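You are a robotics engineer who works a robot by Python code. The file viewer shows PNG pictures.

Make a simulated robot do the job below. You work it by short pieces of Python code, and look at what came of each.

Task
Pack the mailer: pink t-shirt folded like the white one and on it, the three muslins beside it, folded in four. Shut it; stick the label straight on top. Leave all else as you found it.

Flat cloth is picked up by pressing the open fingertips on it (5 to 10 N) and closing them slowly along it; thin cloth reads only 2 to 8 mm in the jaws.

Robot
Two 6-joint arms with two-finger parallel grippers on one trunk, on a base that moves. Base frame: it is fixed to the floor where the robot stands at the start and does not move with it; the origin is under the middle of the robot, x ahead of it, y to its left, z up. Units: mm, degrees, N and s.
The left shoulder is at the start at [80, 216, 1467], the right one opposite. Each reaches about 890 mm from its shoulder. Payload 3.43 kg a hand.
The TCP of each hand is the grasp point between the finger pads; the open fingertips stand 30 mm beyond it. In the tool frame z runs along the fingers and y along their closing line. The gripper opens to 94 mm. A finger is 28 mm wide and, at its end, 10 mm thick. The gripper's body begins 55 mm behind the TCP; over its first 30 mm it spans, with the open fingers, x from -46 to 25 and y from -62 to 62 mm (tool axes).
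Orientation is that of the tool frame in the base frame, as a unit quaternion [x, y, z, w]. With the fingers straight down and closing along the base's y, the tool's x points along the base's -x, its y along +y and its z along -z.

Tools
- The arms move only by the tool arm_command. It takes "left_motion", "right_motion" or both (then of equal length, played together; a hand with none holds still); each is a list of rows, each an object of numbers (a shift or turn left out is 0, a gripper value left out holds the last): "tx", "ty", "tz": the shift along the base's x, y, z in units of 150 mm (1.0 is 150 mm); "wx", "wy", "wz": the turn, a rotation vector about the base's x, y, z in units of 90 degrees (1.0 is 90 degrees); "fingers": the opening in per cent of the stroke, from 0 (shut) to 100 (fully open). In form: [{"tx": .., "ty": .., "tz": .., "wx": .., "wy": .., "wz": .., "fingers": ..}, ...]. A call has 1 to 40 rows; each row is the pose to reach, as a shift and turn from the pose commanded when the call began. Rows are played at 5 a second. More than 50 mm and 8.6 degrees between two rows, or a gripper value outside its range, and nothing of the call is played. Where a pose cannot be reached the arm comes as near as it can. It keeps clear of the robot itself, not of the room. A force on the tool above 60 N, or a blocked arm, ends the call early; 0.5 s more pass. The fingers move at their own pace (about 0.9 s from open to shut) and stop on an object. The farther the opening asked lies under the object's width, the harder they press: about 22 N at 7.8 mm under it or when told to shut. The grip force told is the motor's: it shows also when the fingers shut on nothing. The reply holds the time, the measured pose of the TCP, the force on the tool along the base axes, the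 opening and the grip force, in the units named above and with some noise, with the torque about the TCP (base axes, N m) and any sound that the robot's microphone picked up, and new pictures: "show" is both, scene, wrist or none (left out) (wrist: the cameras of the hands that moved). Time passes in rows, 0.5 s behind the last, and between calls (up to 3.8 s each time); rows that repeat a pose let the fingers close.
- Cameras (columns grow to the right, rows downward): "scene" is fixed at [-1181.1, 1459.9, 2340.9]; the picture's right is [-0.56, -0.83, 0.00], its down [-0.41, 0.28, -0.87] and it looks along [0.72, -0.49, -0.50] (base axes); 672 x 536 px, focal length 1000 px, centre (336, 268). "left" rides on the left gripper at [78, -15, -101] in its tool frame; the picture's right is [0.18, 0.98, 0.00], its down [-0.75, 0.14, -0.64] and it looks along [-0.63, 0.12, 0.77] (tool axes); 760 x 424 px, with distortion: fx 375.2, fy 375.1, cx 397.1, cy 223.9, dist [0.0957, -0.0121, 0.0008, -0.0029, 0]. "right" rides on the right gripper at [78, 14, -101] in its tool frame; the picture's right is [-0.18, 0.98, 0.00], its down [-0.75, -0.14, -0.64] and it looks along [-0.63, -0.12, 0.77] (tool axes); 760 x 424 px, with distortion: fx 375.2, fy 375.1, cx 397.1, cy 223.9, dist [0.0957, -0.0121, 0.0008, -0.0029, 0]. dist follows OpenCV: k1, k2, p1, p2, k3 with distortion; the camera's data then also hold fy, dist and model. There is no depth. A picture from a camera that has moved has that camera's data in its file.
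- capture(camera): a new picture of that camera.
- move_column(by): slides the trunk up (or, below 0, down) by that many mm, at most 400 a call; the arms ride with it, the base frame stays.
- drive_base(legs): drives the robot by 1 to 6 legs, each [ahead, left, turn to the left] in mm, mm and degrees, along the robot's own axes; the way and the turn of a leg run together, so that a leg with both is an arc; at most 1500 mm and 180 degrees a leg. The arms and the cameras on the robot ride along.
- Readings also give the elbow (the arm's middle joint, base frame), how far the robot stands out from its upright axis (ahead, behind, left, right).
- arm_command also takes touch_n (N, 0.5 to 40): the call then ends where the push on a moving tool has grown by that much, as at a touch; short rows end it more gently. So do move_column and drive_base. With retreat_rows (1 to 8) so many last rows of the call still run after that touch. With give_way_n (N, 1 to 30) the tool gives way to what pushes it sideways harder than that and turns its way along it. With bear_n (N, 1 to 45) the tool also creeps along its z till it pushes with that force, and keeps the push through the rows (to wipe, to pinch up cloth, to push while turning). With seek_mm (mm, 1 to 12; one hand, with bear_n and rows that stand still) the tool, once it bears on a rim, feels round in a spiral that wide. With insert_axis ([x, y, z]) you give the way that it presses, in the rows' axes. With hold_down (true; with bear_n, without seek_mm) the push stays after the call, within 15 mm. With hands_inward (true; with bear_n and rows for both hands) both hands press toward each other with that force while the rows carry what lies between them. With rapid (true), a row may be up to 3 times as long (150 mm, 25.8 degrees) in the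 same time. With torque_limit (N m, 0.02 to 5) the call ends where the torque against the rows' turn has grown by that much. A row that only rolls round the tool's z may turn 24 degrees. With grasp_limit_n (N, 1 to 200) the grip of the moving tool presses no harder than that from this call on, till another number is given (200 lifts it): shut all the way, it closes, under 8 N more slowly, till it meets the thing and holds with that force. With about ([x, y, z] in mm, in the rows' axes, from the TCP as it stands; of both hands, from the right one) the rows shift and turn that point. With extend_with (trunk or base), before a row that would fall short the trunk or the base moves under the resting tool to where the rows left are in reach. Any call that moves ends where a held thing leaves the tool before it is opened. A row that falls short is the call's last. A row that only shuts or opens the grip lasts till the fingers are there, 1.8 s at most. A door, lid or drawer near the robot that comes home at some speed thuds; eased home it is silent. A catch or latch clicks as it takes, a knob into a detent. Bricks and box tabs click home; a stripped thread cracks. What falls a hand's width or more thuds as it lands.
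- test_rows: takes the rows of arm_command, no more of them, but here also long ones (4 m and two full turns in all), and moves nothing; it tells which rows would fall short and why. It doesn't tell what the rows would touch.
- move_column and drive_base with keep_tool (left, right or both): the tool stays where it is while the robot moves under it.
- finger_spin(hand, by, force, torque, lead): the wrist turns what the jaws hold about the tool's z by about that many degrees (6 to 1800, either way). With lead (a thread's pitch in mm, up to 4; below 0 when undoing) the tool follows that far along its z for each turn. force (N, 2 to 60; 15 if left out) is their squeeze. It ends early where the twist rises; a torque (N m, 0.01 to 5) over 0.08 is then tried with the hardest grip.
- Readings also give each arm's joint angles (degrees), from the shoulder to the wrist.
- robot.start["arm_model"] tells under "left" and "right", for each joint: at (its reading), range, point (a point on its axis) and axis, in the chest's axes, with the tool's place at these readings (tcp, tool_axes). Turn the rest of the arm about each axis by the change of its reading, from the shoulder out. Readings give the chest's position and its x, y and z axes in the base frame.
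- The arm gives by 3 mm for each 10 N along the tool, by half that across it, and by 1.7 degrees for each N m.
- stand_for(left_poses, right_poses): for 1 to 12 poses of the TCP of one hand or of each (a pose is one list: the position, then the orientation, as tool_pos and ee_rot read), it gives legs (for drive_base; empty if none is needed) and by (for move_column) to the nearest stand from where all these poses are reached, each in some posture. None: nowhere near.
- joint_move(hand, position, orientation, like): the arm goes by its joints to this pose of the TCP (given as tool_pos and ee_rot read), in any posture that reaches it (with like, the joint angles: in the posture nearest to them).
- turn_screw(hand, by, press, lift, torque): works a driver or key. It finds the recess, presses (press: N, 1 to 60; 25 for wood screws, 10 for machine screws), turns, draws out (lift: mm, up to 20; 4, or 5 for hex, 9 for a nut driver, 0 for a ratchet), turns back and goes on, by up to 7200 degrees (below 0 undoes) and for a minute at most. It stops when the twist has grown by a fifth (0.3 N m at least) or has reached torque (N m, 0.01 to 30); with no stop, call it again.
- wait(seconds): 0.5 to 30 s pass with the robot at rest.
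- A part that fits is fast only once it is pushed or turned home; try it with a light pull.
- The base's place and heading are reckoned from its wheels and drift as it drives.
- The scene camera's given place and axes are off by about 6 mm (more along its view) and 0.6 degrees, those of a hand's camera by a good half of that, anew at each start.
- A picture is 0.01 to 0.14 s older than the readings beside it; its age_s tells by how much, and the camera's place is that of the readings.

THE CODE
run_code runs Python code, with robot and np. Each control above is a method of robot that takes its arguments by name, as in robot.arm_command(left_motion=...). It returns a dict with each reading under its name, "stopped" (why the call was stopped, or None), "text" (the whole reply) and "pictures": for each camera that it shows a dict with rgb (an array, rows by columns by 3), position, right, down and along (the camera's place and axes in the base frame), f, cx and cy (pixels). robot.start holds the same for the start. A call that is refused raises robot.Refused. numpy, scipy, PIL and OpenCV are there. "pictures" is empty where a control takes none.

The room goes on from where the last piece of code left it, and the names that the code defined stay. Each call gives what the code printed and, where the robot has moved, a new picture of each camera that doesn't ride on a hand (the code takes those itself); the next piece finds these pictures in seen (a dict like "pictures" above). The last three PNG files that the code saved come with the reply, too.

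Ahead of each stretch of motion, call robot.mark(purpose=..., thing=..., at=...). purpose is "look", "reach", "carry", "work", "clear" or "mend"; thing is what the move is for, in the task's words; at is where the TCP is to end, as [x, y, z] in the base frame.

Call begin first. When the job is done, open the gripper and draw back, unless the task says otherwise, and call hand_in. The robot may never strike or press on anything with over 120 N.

Request:
begin()

```text
The code runs in /workdir/runs/start0.
t: 0.0
left_tool_pos: [496.5, 242.6, 1017.1]
left_ee_rot: [0.0, 1.0, 0.0, 0.0]
left_force: [0.0, 0.0, 0.0]
left_moment: [0.0, 0.0, 0.0]
left_grip_width: 94.1
left_grip_force: 0.0
left_joint angles: [3.7, 12.4, 0.0, 102.8, 0.0, -115.2, -3.7]
left_elbow: [194.0, 223.0, 1121.0]
right_tool_pos: [538.2, -245.0, 949.1]
right_ee_rot: [0.0, 1.0, 0.0, 0.0]
right_force: [0.0, 0.0, 0.0]
right_moment: [0.0, 0.0, 0.0]
right_grip_width: 94.1
right_grip_force: 0.0
right_joint angles: [3.7, 16.8, 0.0, 84.2, 0.0, -101.0, -3.7]
right_elbow: [220.0, -225.0, 1130.0]
trunk travel left (down, up): [-798.0, 42.0]
robot x, y, heading: [0.0, -2.4, -0.1]
stands out: [580.0, 330.0, 300.0, 310.0]
chest position: [0.3, 0.0, 1466.4]
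chest axes: [[1.0, 0.0, -0.0002], [0.0, 1.0, 0.0], [0.0002, 0.0, 1.0]]
at 0 s; pictures: scene
```

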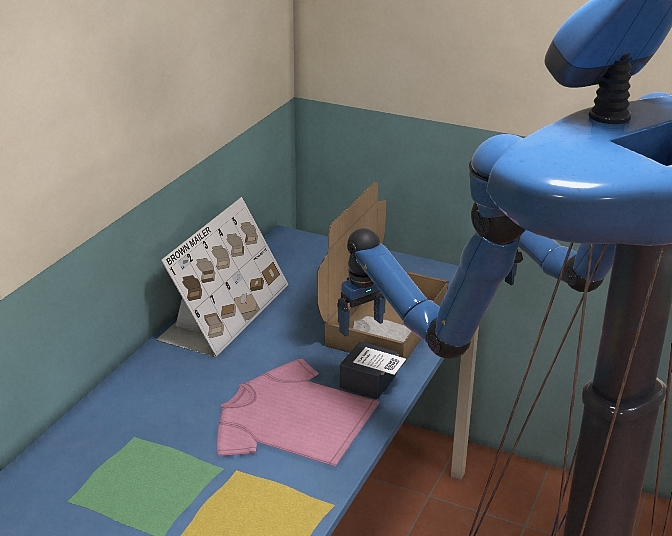

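```python
import numpy as np, cv2
from PIL import Image
print(robot.start.keys())
for k,v in robot.start.items():
    if k not in('pictures','text'): print(k,v)
for c in ['scene','left','right']:
    r=robot.capture(camera=c)
    print(r['text'])
    p=r['pictures'][c]
    print({k:v for k,v in p.items() if k!='rgb'})
    im=Image.fromarray(p['rgb'])
    im=im.resize((im.width*2,im.height*2),Image.LANCZOS)
    im.save(f'{c}0.png')
```

```text
dict_keys(['stopped', 'text', 't', 'left_tool_pos', 'left_ee_rot', 'left_force', 'left_moment', 'left_grip_width', 'left_grip_force', 'left_joint angles', 'left_elbow', 'right_tool_pos', 'right_ee_rot', 'right_force', 'right_moment', 'right_grip_width', 'right_grip_force', 'right_joint angles', 'right_elbow', 'trunk travel left (down, up)', 'robot x, y, heading', 'stands out', 'chest position', 'chest axes', 'pictures', 'arm_model'])
stopped None
t 0.0
left_tool_pos [496.5, 242.6, 1017.1]
left_ee_rot [0.0, 1.0, 0.0, 0.0]
left_force [0.0, 0.0, 0.0]
left_moment [0.0, 0.0, 0.0]
left_grip_width 94.1
left_grip_force 0.0
left_joint angles [3.7, 12.4, 0.0, 102.8, 0.0, -115.2, -3.7]
left_elbow [194.0, 223.0, 1121.0]
right_tool_pos [538.2, -245.0, 949.1]
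right_ee_rot [0.0, 1.0, 0.0, 0.0]
right_force [0.0, 0.0, 0.0]
right_moment [0.0, 0.0, 0.0]
right_grip_width 94.1
right_grip_force 0.0
right_joint angles [3.7, 16.8, 0.0, 84.2, 0.0, -101.0, -3.7]
right_elbow [220.0, -225.0, 1130.0]
trunk travel left (down, up) [-798.0, 42.0]
robot x, y, heading [0.0, -2.4, -0.1]
stands out [580.0, 330.0, 300.0, 310.0]
chest position [0.3, 0.0, 1466.4]
chest axes [[1.0, 0.0, -0.0002], [0.0, 1.0, 0.0], [0.0002, 0.0, 1.0]]
arm_model {'left': {'at': [3.7, 12.41, 0.0, 102.82, 0.0, -115.22, -3.65], 'range': [[-107.0, 107.0], [-66.0, 124.0], [0.0, 0.0], [2.0, 147.0], [-164.0, 164.0], [-115.0, 115.0], [-172.0, 172.0]], 'point': [[79.6, 215.6, 102.1], [79.7, 215.6, 0.2], [103.0, 217.1, -106.0], [193.5, 223.0, -345.8], [301.0, 230.0, -335.9], [495.9, 242.6, -243.8], [496.0, 242.6, -313.8]], 'axis': [[-0.0002, 0.0, 1.0], [0.0646, -0.9979, 0.0], [0.0, 0.0, 0.0], [0.0646, -0.9979, 0.0], [-0.9026, -0.0584, -0.4265], [0.0646, -0.9979, 0.0001], [-0.0005, 0.0, 1.0]], 'slides': [False, False, False, False, False, False, False], 'tcp': [496.0, 242.6, -448.8], 'tool_axes': [[-1.0, -0.0008, -0.0005], [-0.0008, 1.0, 0.0], [0.0005, 0.0, -1.0]]}, 'right': {'at': [3.68, 16.8, 0.0, 84.17, 0.03, -101.0, -3.69], 'range': [[-107.0, 107.0], [-66.0, 124.0], [0.0, 0.0], [2.0, 147.0], [-164.0, 164.0], [-115.0, 115.0], [-172.0, 172.0]], 'point': [[79.6, -215.6, 102.1], [79.7, -215.6, 0.2], [111.0, -217.6, -103.9], [219.6, -224.6, -336.0], [326.2, -231.5, -353.0], [537.8, -245.1, -311.8], [537.8, -245.1, -381.8]], 'axis': [[0.0002, 0.0, -1.0], [-0.0642, -0.9979, 0.0], [0.0, 0.0, 0.0], [-0.0642, -0.9979, 0.0], [0.9796, -0.0631, 0.1906], [-0.0642, -0.9979, -0.0005], [-0.0003, 0.0005, -1.0]], 'slides': [False, False, False, False, False, False, False], 'tcp': [537.7, -245.0,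 -516.8], 'tool_axes': [[-1.0, -0.0002, 0.0003], [-0.0002, 1.0, 0.0005], [-0.0003, 0.0005, -1.0]]}}
taken
{'position': array([-1181.1,  1459.9,  2340.9]), 'right': array([-0.5629, -0.8265,  0.    ]), 'down': array([-0.4132,  0.2814, -0.8661]), 'along': array([ 0.7158, -0.4875, -0.4999]), 'f': 1000.2, 'cx': 336.0, 'cy': 268.0, 'age_s': 0.09}
taken
{'position': array([ 418.8,  228. , 1117.9]), 'right': array([-1.860e-01,  9.826e-01, -1.000e-04]), 'down': array([0.7536, 0.1427, 0.6416]), 'along': array([ 0.6305,  0.1194, -0.767 ]), 'f': 375.2, 'cx': 397.1, 'cy': 223.9, 'fy': 375.1, 'dist': array([ 0.0957, -0.0121,  0.0008, -0.0029,  0.    ]), 'model': 'radial', 'age_s': 0.024}
taken
{'position': array([ 460.8, -230.3, 1049.9]), 'right': array([1.829e-01, 9.831e-01, 2.000e-04]), 'down': array([ 0.7546, -0.1405,  0.641 ]), 'along': array([ 0.6302, -0.1171, -0.7675]), 'f': 375.2, 'cx': 397.1, 'cy': 223.9, 'fy': 375.1, 'dist': array([ 0.0957, -0.0121,  0.0008, -0.0029,  0.    ]), 'model': 'radial', 'age_s': 0.02}
at 0 s; pictures: scene0.png, left0.png, right0.png
```

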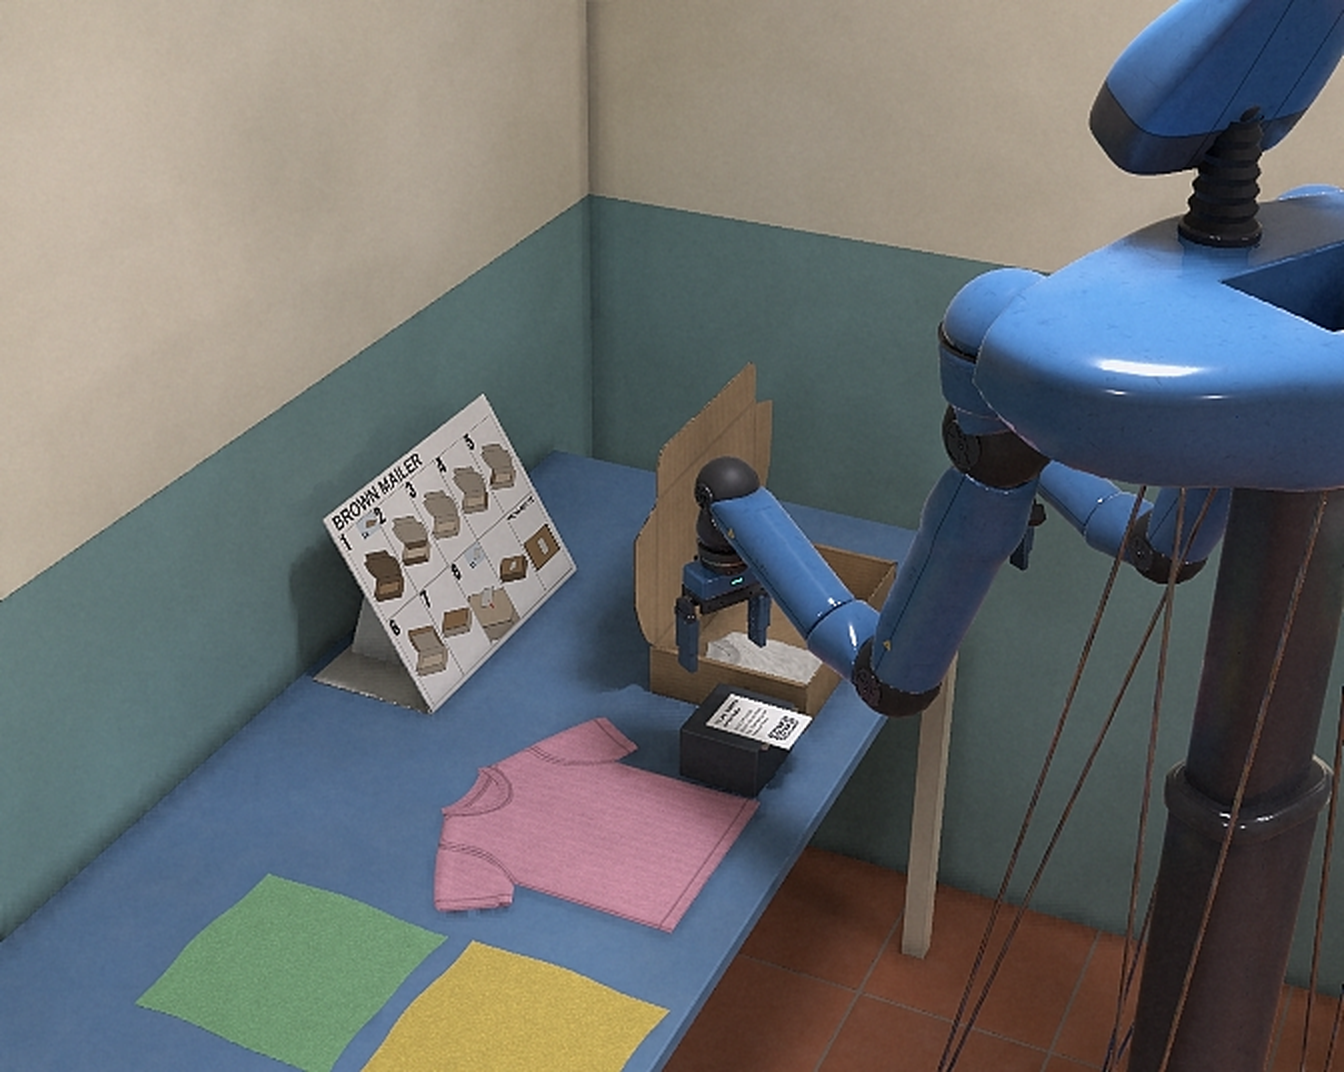

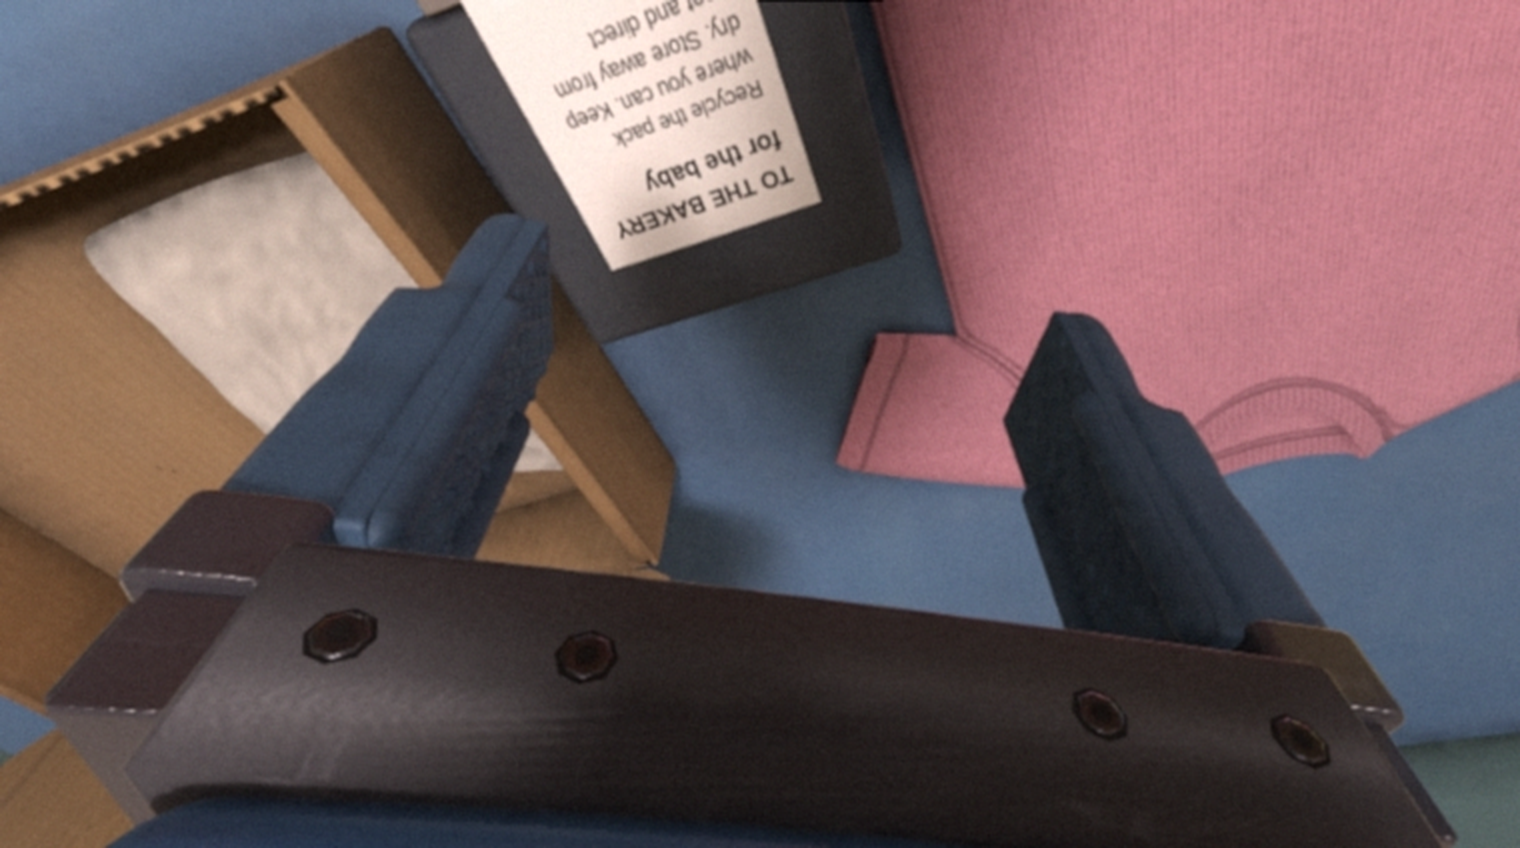

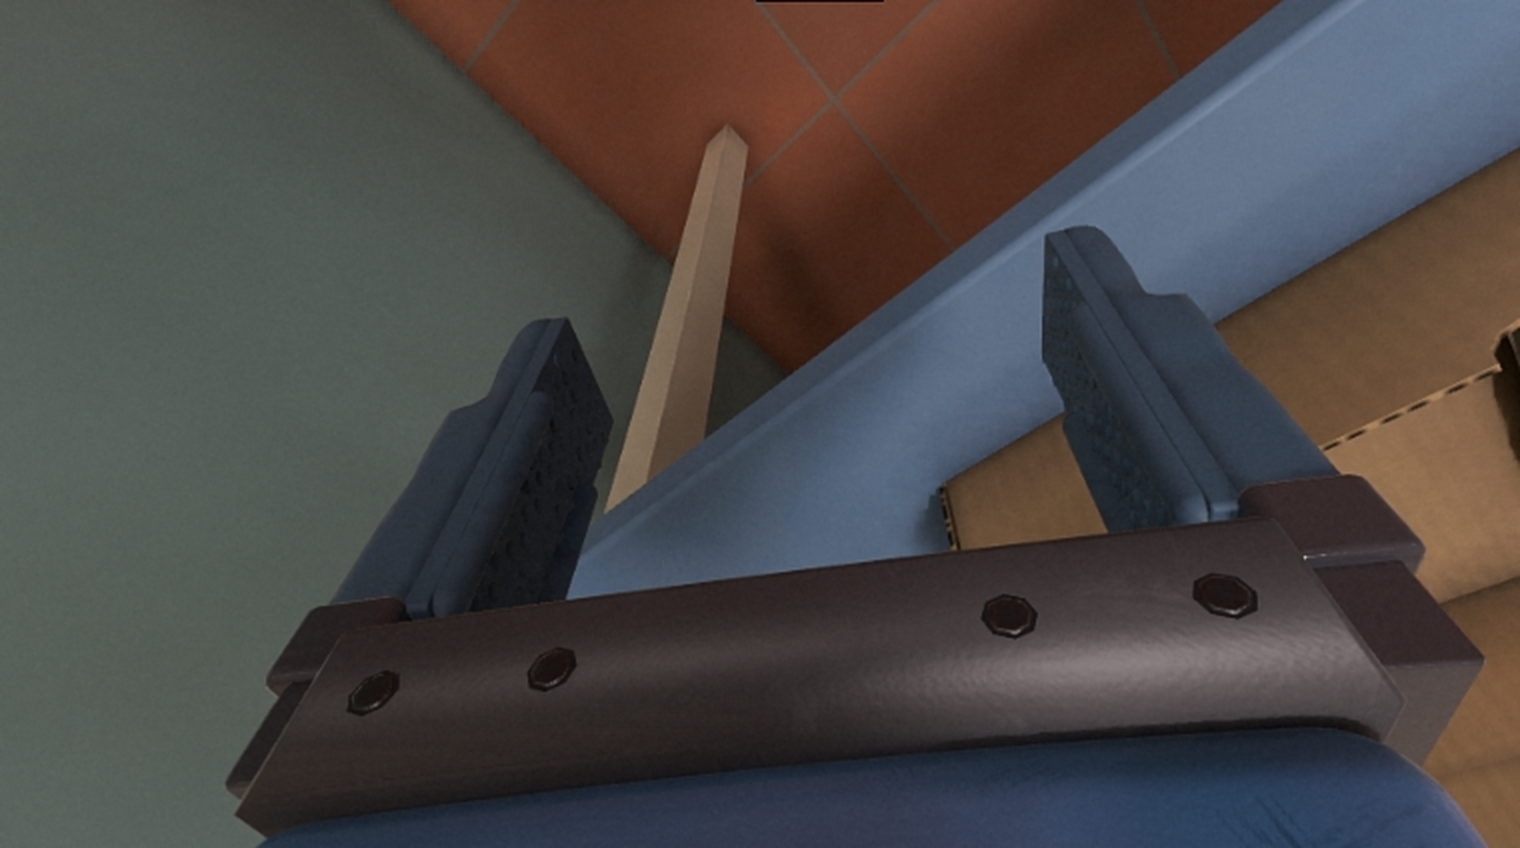

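```python
def cap(c,n=1):
    ims=[]
    for i in range(n):
        r=robot.capture(camera=c); p=r['pictures'][c]; ims.append(p['rgb'].astype(np.float32))
    p=dict(p); p['rgb']=np.clip(np.mean(ims,0),0,255).astype(np.uint8); p['f32']=np.mean(ims,0)
    return p
def crop(p,x0,y0,x1,y1,s,name,rot=False):
    im=Image.fromarray(p['rgb'][y0:y1,x0:x1]).resize((int((x1-x0)*s),int((y1-y0)*s)),Image.BICUBIC)
    if rot: im=im.rotate(180)
    im.save(name)
S0=cap('scene',12); L0=cap('left',6); R0=cap('right',6)
crop(S0,150,185,300,365,7,'a.png')
crop(S0,300,170,470,410,5,'b.png')
crop(S0,50,340,400,536,4,'c.png')
print(robot.capture(camera='scene').keys())
```

```text
dict_keys(['stopped', 'text', 'taken', 'pictures'])
at 0 s; pictures: a.png, b.png, c.png
```

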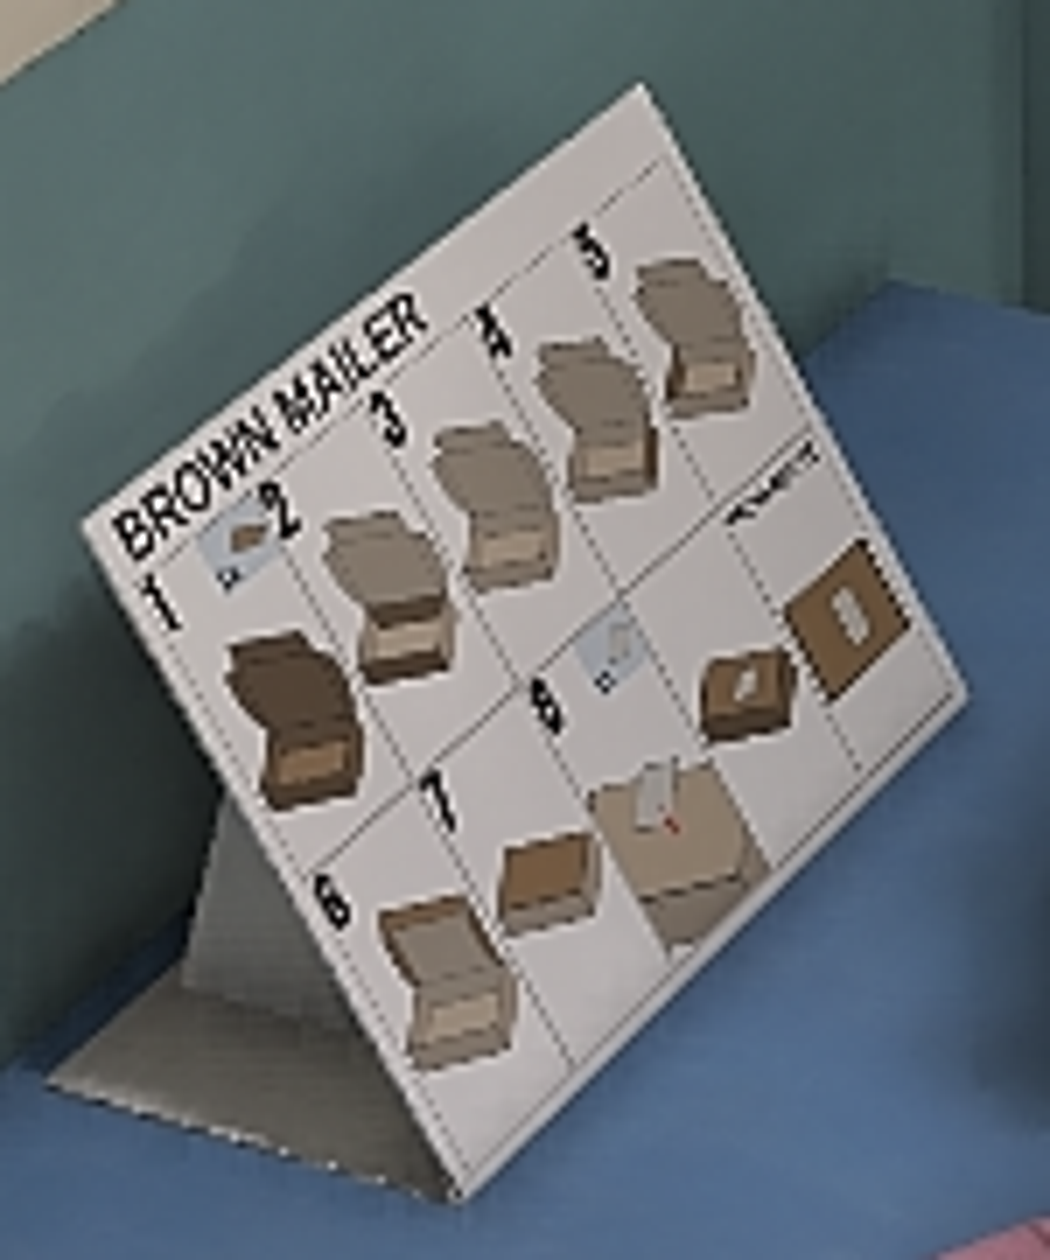

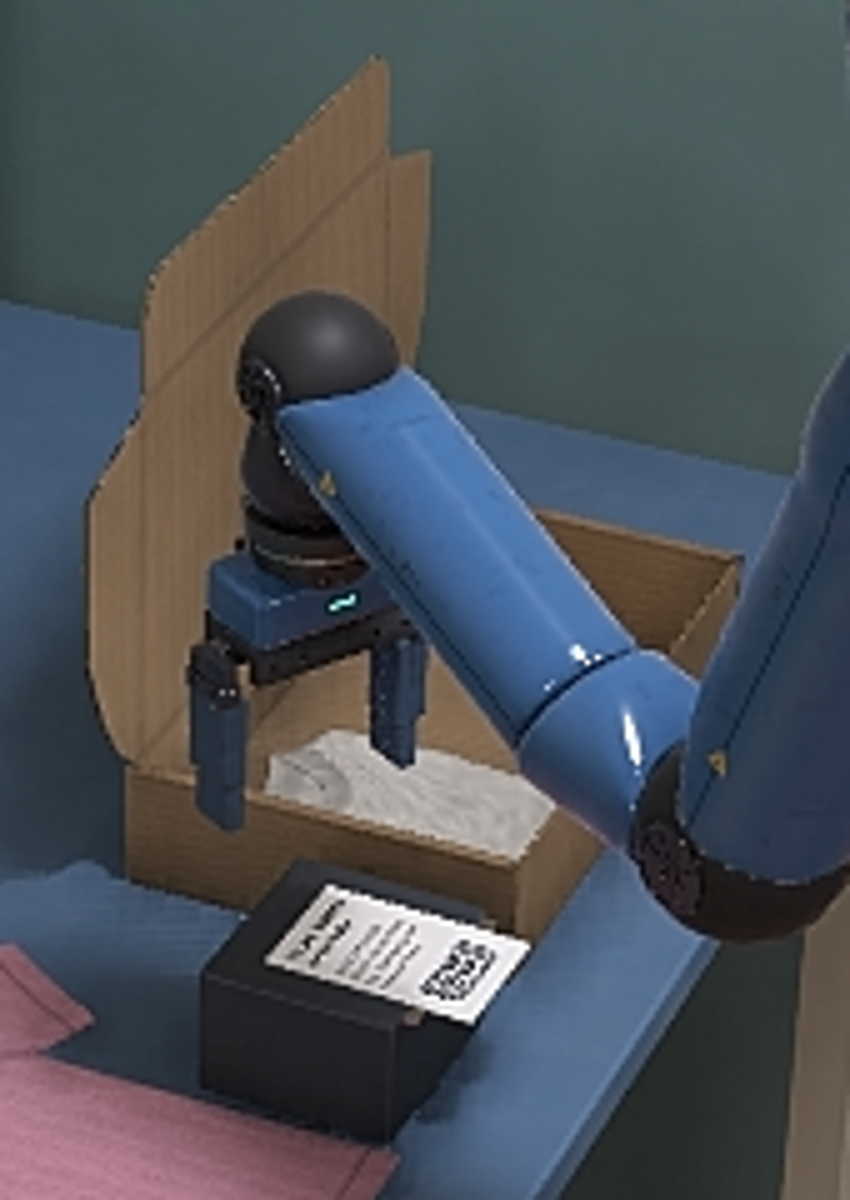

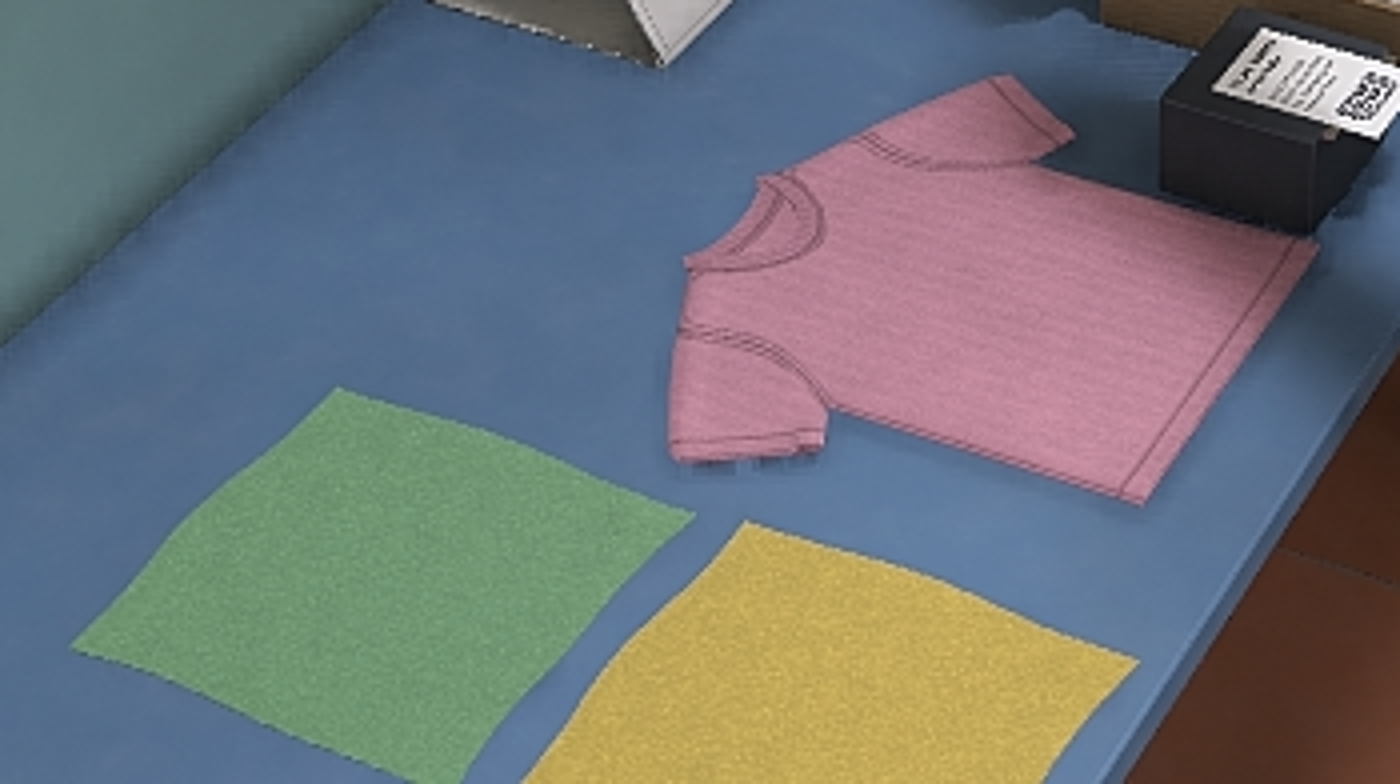

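```python
from scipy.spatial.transform import Rotation as Rot
def Rm(p): return np.array([p['right'],p['down'],p['along']],float)
def Kd(p):
    K=np.array([[p['f'],0,p['cx']],[0,p.get('fy',p['f']),p['cy']],[0,0,1]],float)
    d=np.array(p.get('dist',np.zeros(5)),float); return K,d
def ray(p,u,v):
    K,d=Kd(p); n=cv2.undistortPointsIter(np.array([[[u,v]]],float),K,d,None,None,(3,50,1e-9))[0,0]
    r=Rm(p).T@np.array([n[0],n[1],1]); return np.array(p['position'],float), r/np.linalg.norm(r)
def onz(p,u,v,z):
    o,r=ray(p,u,v); return o+r*(z-o[2])/r[2]
def onplane(p,u,v,pt,n):
    o,r=ray(p,u,v); return o+r*np.dot(np.array(pt)-o,n)/np.dot(r,n)
def proj(p,P):
    P=np.atleast_2d(np.array(P,float)); c=(P-p['position'])@Rm(p).T
    K,d=Kd(p); x=c[:,0]/c[:,2]; y=c[:,1]/c[:,2]; r2=x*x+y*y
    k=1+d[0]*r2+d[1]*r2*r2+d[4]*r2**3
    xd=x*k+2*d[2]*x*y+d[3]*(r2+2*x*x); yd=y*k+d[2]*(r2+2*y*y)+2*d[3]*x*y
    uv=np.stack([K[0,0]*xd+K[0,2],K[1,1]*yd+K[1,2]],1)
    uv[(c[:,2]<=1)|(r2>3)]=-1e4
    return uv
def tri(*obs):
    A=np.zeros((3,3)); b=np.zeros(3); L=[]
    for p,u,v in obs:
        o,r=ray(p,u,v); M=np.eye(3)-np.outer(r,r); A+=M; b+=M@o; L.append((o,M))
    X=np.linalg.solve(A,b); return X.round(1),[round(float(np.linalg.norm(M@(X-o))),1) for o,M in L]
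np.set_printoptions(suppress=True,precision=1)
print('sleeve out',tri((S0,50+1006/4-.5,340+74/4-.5),(L0,838/2-.5,466/2-.5)))
print('sleeve in',tri((S0,50+1076/4-.5,340+133/4-.5),(L0,877/2-.5,333/2-.5)))
print('armpit',tri((S0,50+1035/4-.5,340+162/4-.5),(L0,957/2-.5,334/2-.5)))
print('collar',tri((S0,50+686/4-.5,340+260/4-.5),(L0,1368/2-.5,458/2-.5)))
print('label c1',tri((S0,300+265/5-.5,170+962/5-.5),(L0,822/2-.5,201/2-.5)))
print('label c2',tri((S0,300+328/5-.5,170+884/5-.5),(L0,612/2-.5,270/2-.5)))
print('box top FL',tri((S0,300+520/5-.5,170+862/5-.5),(L0,285/2-.5,85/2-.5)))
print('box top BL',tri((S0,300+128/5-.5,170+765/5-.5),(L0,655/2-.5,567/2-.5)))
print('box bot BL',tri((S0,300+126/5-.5,170+878/5-.5),(L0,678/2-.5,468/2-.5)))
print('left tip proj',proj(S0,[[496.5,242.6+52,987],[496.5,242.6-52,987]]), (300+220/5,170+825/5),(300+395/5,170+762/5))
```

```text
sleeve out (array([686.3, 302.9, 798.5]), [2.3, 2.3])
sleeve in (array([599.7, 302.7, 800.1]), [0.5, 0.5])
armpit (array([592.4, 340.8, 798.4]), [2.1, 2.1])
collar (array([626.4, 577.2, 800.7]), [2.0, 2.0])
label c1 (array([515.3, 255.1, 865.4]), [1.1, 1.1])
label c2 (array([556.5, 185.6, 862.8]), [0.7, 0.7])
box top FL (array([516.2,  89.6, 862.3]), [0.3, 0.3])
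box top BL (array([704.7, 212.8, 870. ]), [3.4, 3.4])
box bot BL (array([706.2, 214.3, 795.5]), [3.2, 3.2])
left tip proj [[343.7 330. ]
 [378.  317. ]] (344.0, 335.0) (379.0, 322.4)
at 0 s; pictures: none, as the robot has not moved
```

```python
def ortho(p,z,x0,x1,y0,y1,s=1.0,th=0,org=(0,0),grid=50,name=None,mask=None):
    # picture: up = +a (frame turned by th), left=+b
    H=int((x1-x0)*s); W=int((y1-y0)*s)
    a=x1-(np.arange(H)+.5)/s; b=y1-(np.arange(W)+.5)/s
    A,B=np.meshgrid(a,b,indexing='ij'); c,sn=np.cos(np.radians(th)),np.sin(np.radians(th))
    P=np.stack([org[0]+A*c-B*sn,org[1]+A*sn+B*c,np.full_like(A,z)],-1).reshape(-1,3)
    uv=proj(p,P).astype(np.float32).reshape(H,W,2)
    im=cv2.remap(p['rgb'],uv[...,0],uv[...,1],cv2.INTER_CUBIC)
    if grid:
        ov=im.copy()
        for g in range(int(np.ceil(x0/grid))*grid,int(x1)+1,grid):
            r=int(round((x1-g)*s)); cv2.line(ov,(0,r),(W,r),(255,255,255),1)
        for g in range(int(np.ceil(y0/grid))*grid,int(y1)+1,grid):
            r=int(round((y1-g)*s)); cv2.line(ov,(r,0),(r,H),(255,255,255),1)
        im=cv2.addWeighted(ov,.25,im,.75,0)
        for g in range(int(np.ceil(x0/grid))*grid,int(x1)+1,grid):
            r=int(round((x1-g)*s)); cv2.putText(im,str(g),(2,r-2),0,.4,(255,255,0),1,cv2.LINE_AA)
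        for g in range(int(np.ceil(y0/grid))*grid,int(y1)+1,grid):
            r=int(round((y1-g)*s)); cv2.putText(im,str(g),(r+2,12),0,.4,(255,255,0),1,cv2.LINE_AA)
    if name: Image.fromarray(im).save(name)
    return im
ortho(S0,797,-200,1400,-500,1400,.7,grid=100,name='a.png')
e1=onz(S0,50+1400/4,340+338/4,797); e2=onz(S0,50+1100/4,340+780/4,797); print(e1,e2,np.degrees(np.arctan2(*(e2-e1)[[1,0]])))
e1=onz(R0,590/2,552/2,797); e2=onz(R0,1355/2,3/2,797); print(e1,e2,np.degrees(np.arctan2(*(e2-e1)[[1,0]])))
```

```text
[313.5 253.9 797. ] [110.6 608.3 797. ] 119.79119619108333
[ 715.6 -379.5  797. ] [536.8 -83.3 797. ] 121.11598854519009
at 0 s; pictures: a.png
```

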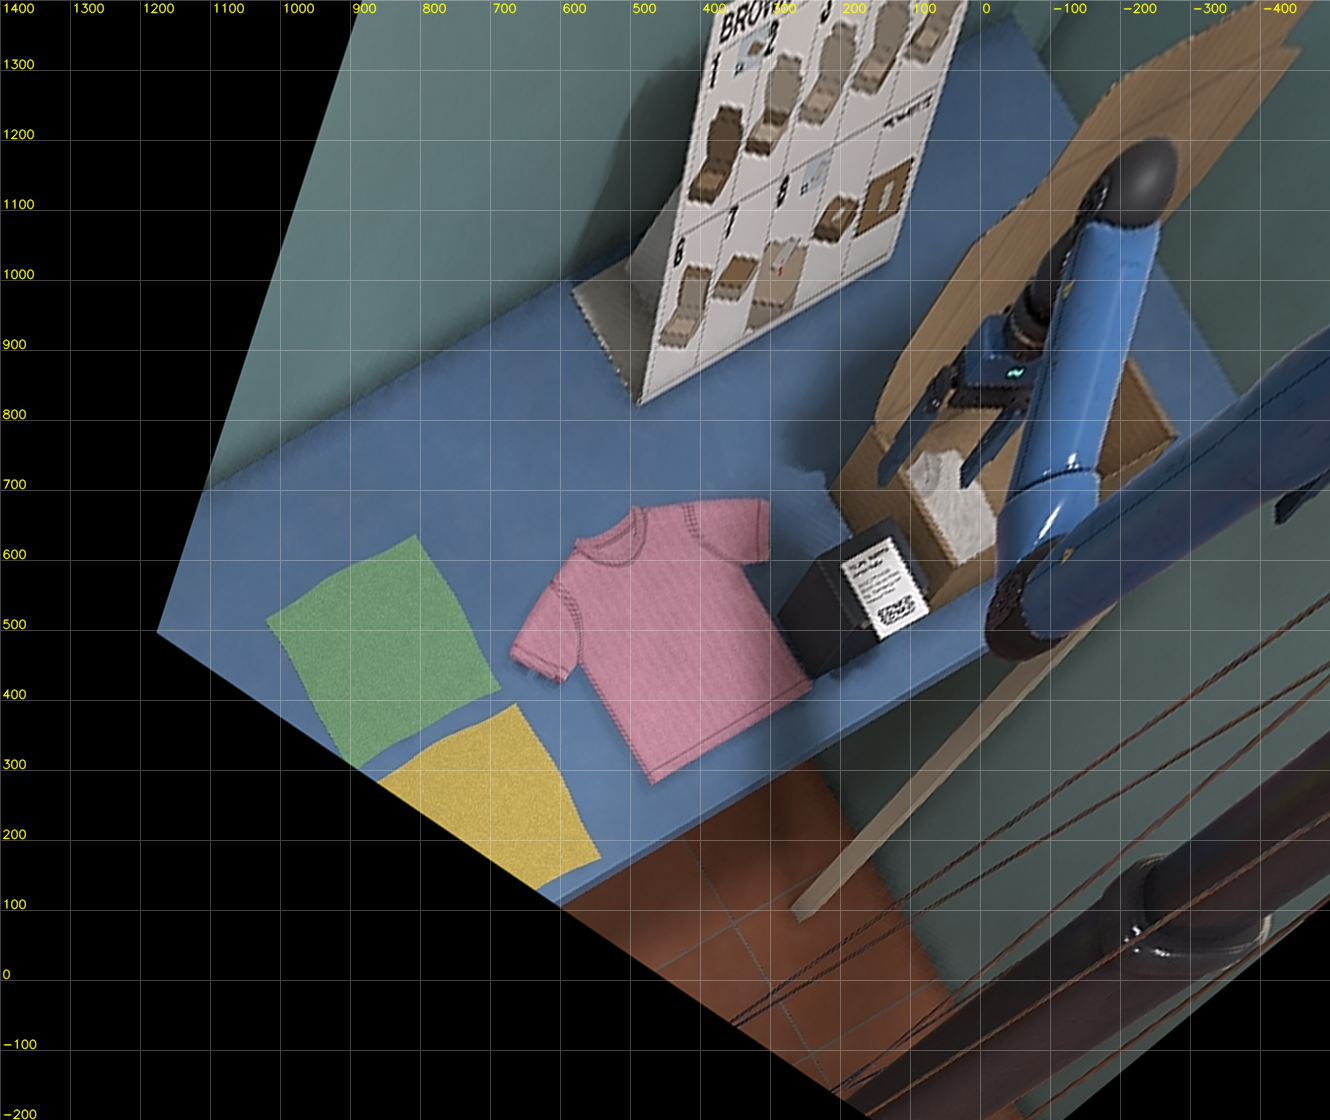

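```python
TH=30.5
ortho(S0,797,380,1200,-650,900,1.0,th=TH,grid=50,name='a.png')
ortho(L0,800,400,850,-500,250,1.8,th=TH,grid=50,name='b.png')
crop(S0,340,300,420,350,14,'c.png')
```

```text
at 0 s; pictures: a.png, b.png, c.png
```

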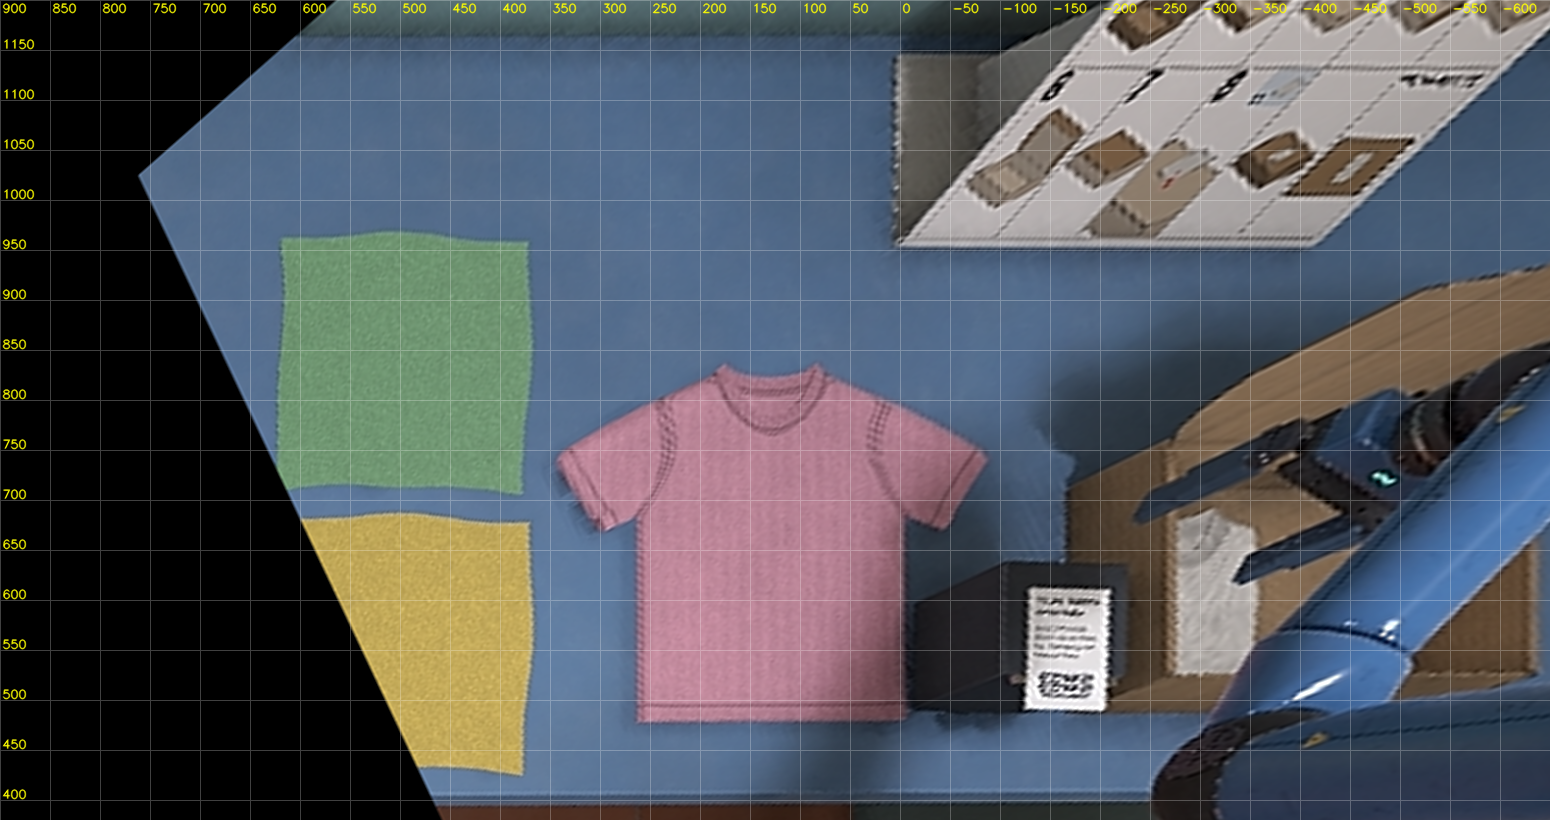

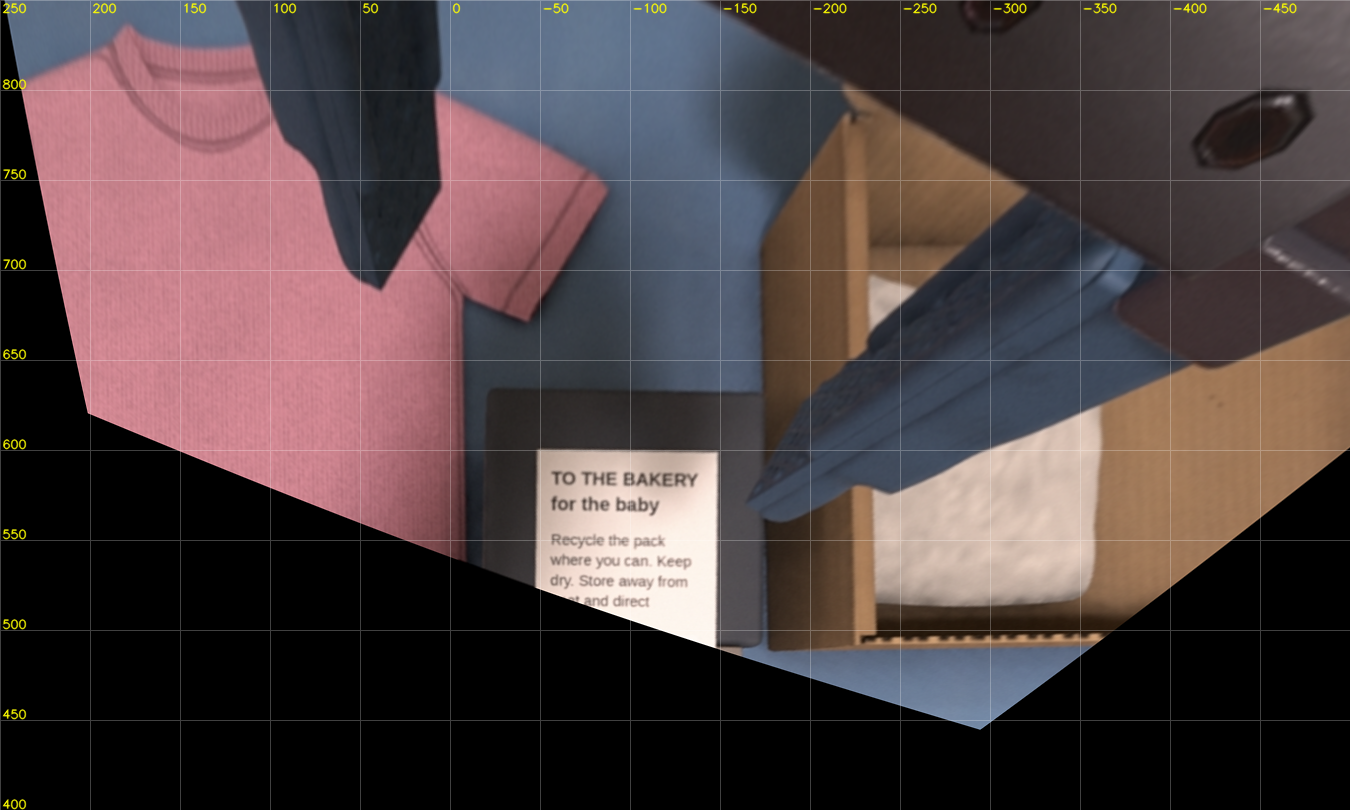

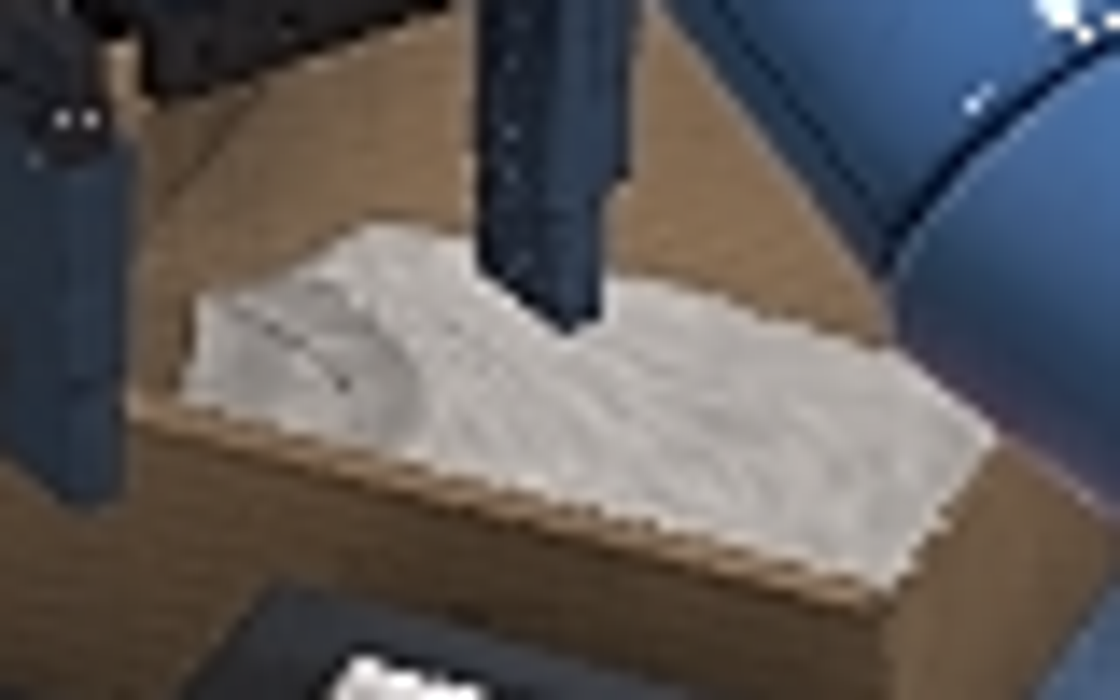

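```python
src=np.float32([[150+78/7,185+523/7],[150+641/7,185+82/7],[150+968/7,185+695/7],[150+462/7,185+1203/7]])-.5
dst=np.float32([[0,0],[1400,0],[1400,1000],[0,1000]])
Hh=cv2.getPerspectiveTransform(src,dst)
Image.fromarray(cv2.warpPerspective(S0['rgb'],Hh,(1400,1000),flags=cv2.INTER_LANCZOS4)).save('a.png')
crop(L0,580,160,760,260,8,'b.png',rot=True)
crop(S0,205,370,275,465,12,'c.png')
c,s=np.cos(np.radians(TH)),np.sin(np.radians(TH))
RT=np.array([[c,-s,0],[s,c,0],[0,0,1]])
def T2B(p): return RT@np.array(p,float)
def B2T(p): return RT.T@np.array(p,float)
print('leg',B2T(onz(S0,457,478,0)), B2T(onz(R0,728/2,128/2,0)))
print('wall',B2T(onz(R0,390/2,0,0)),B2T(onz(R0,790/2,370/2,0)))
print('table far right corner',B2T(onz(S0,277,226,797)))
```

```text
leg [ 462.  -683.6    0. ] [ 466.8 -710.3    0. ]
wall [ 113.7 -914.4    0. ] [ 808.8 -901.5    0. ]
table far right corner [1161.  -731.2  797. ]
at 0 s; pictures: a.png, b.png, c.png
```

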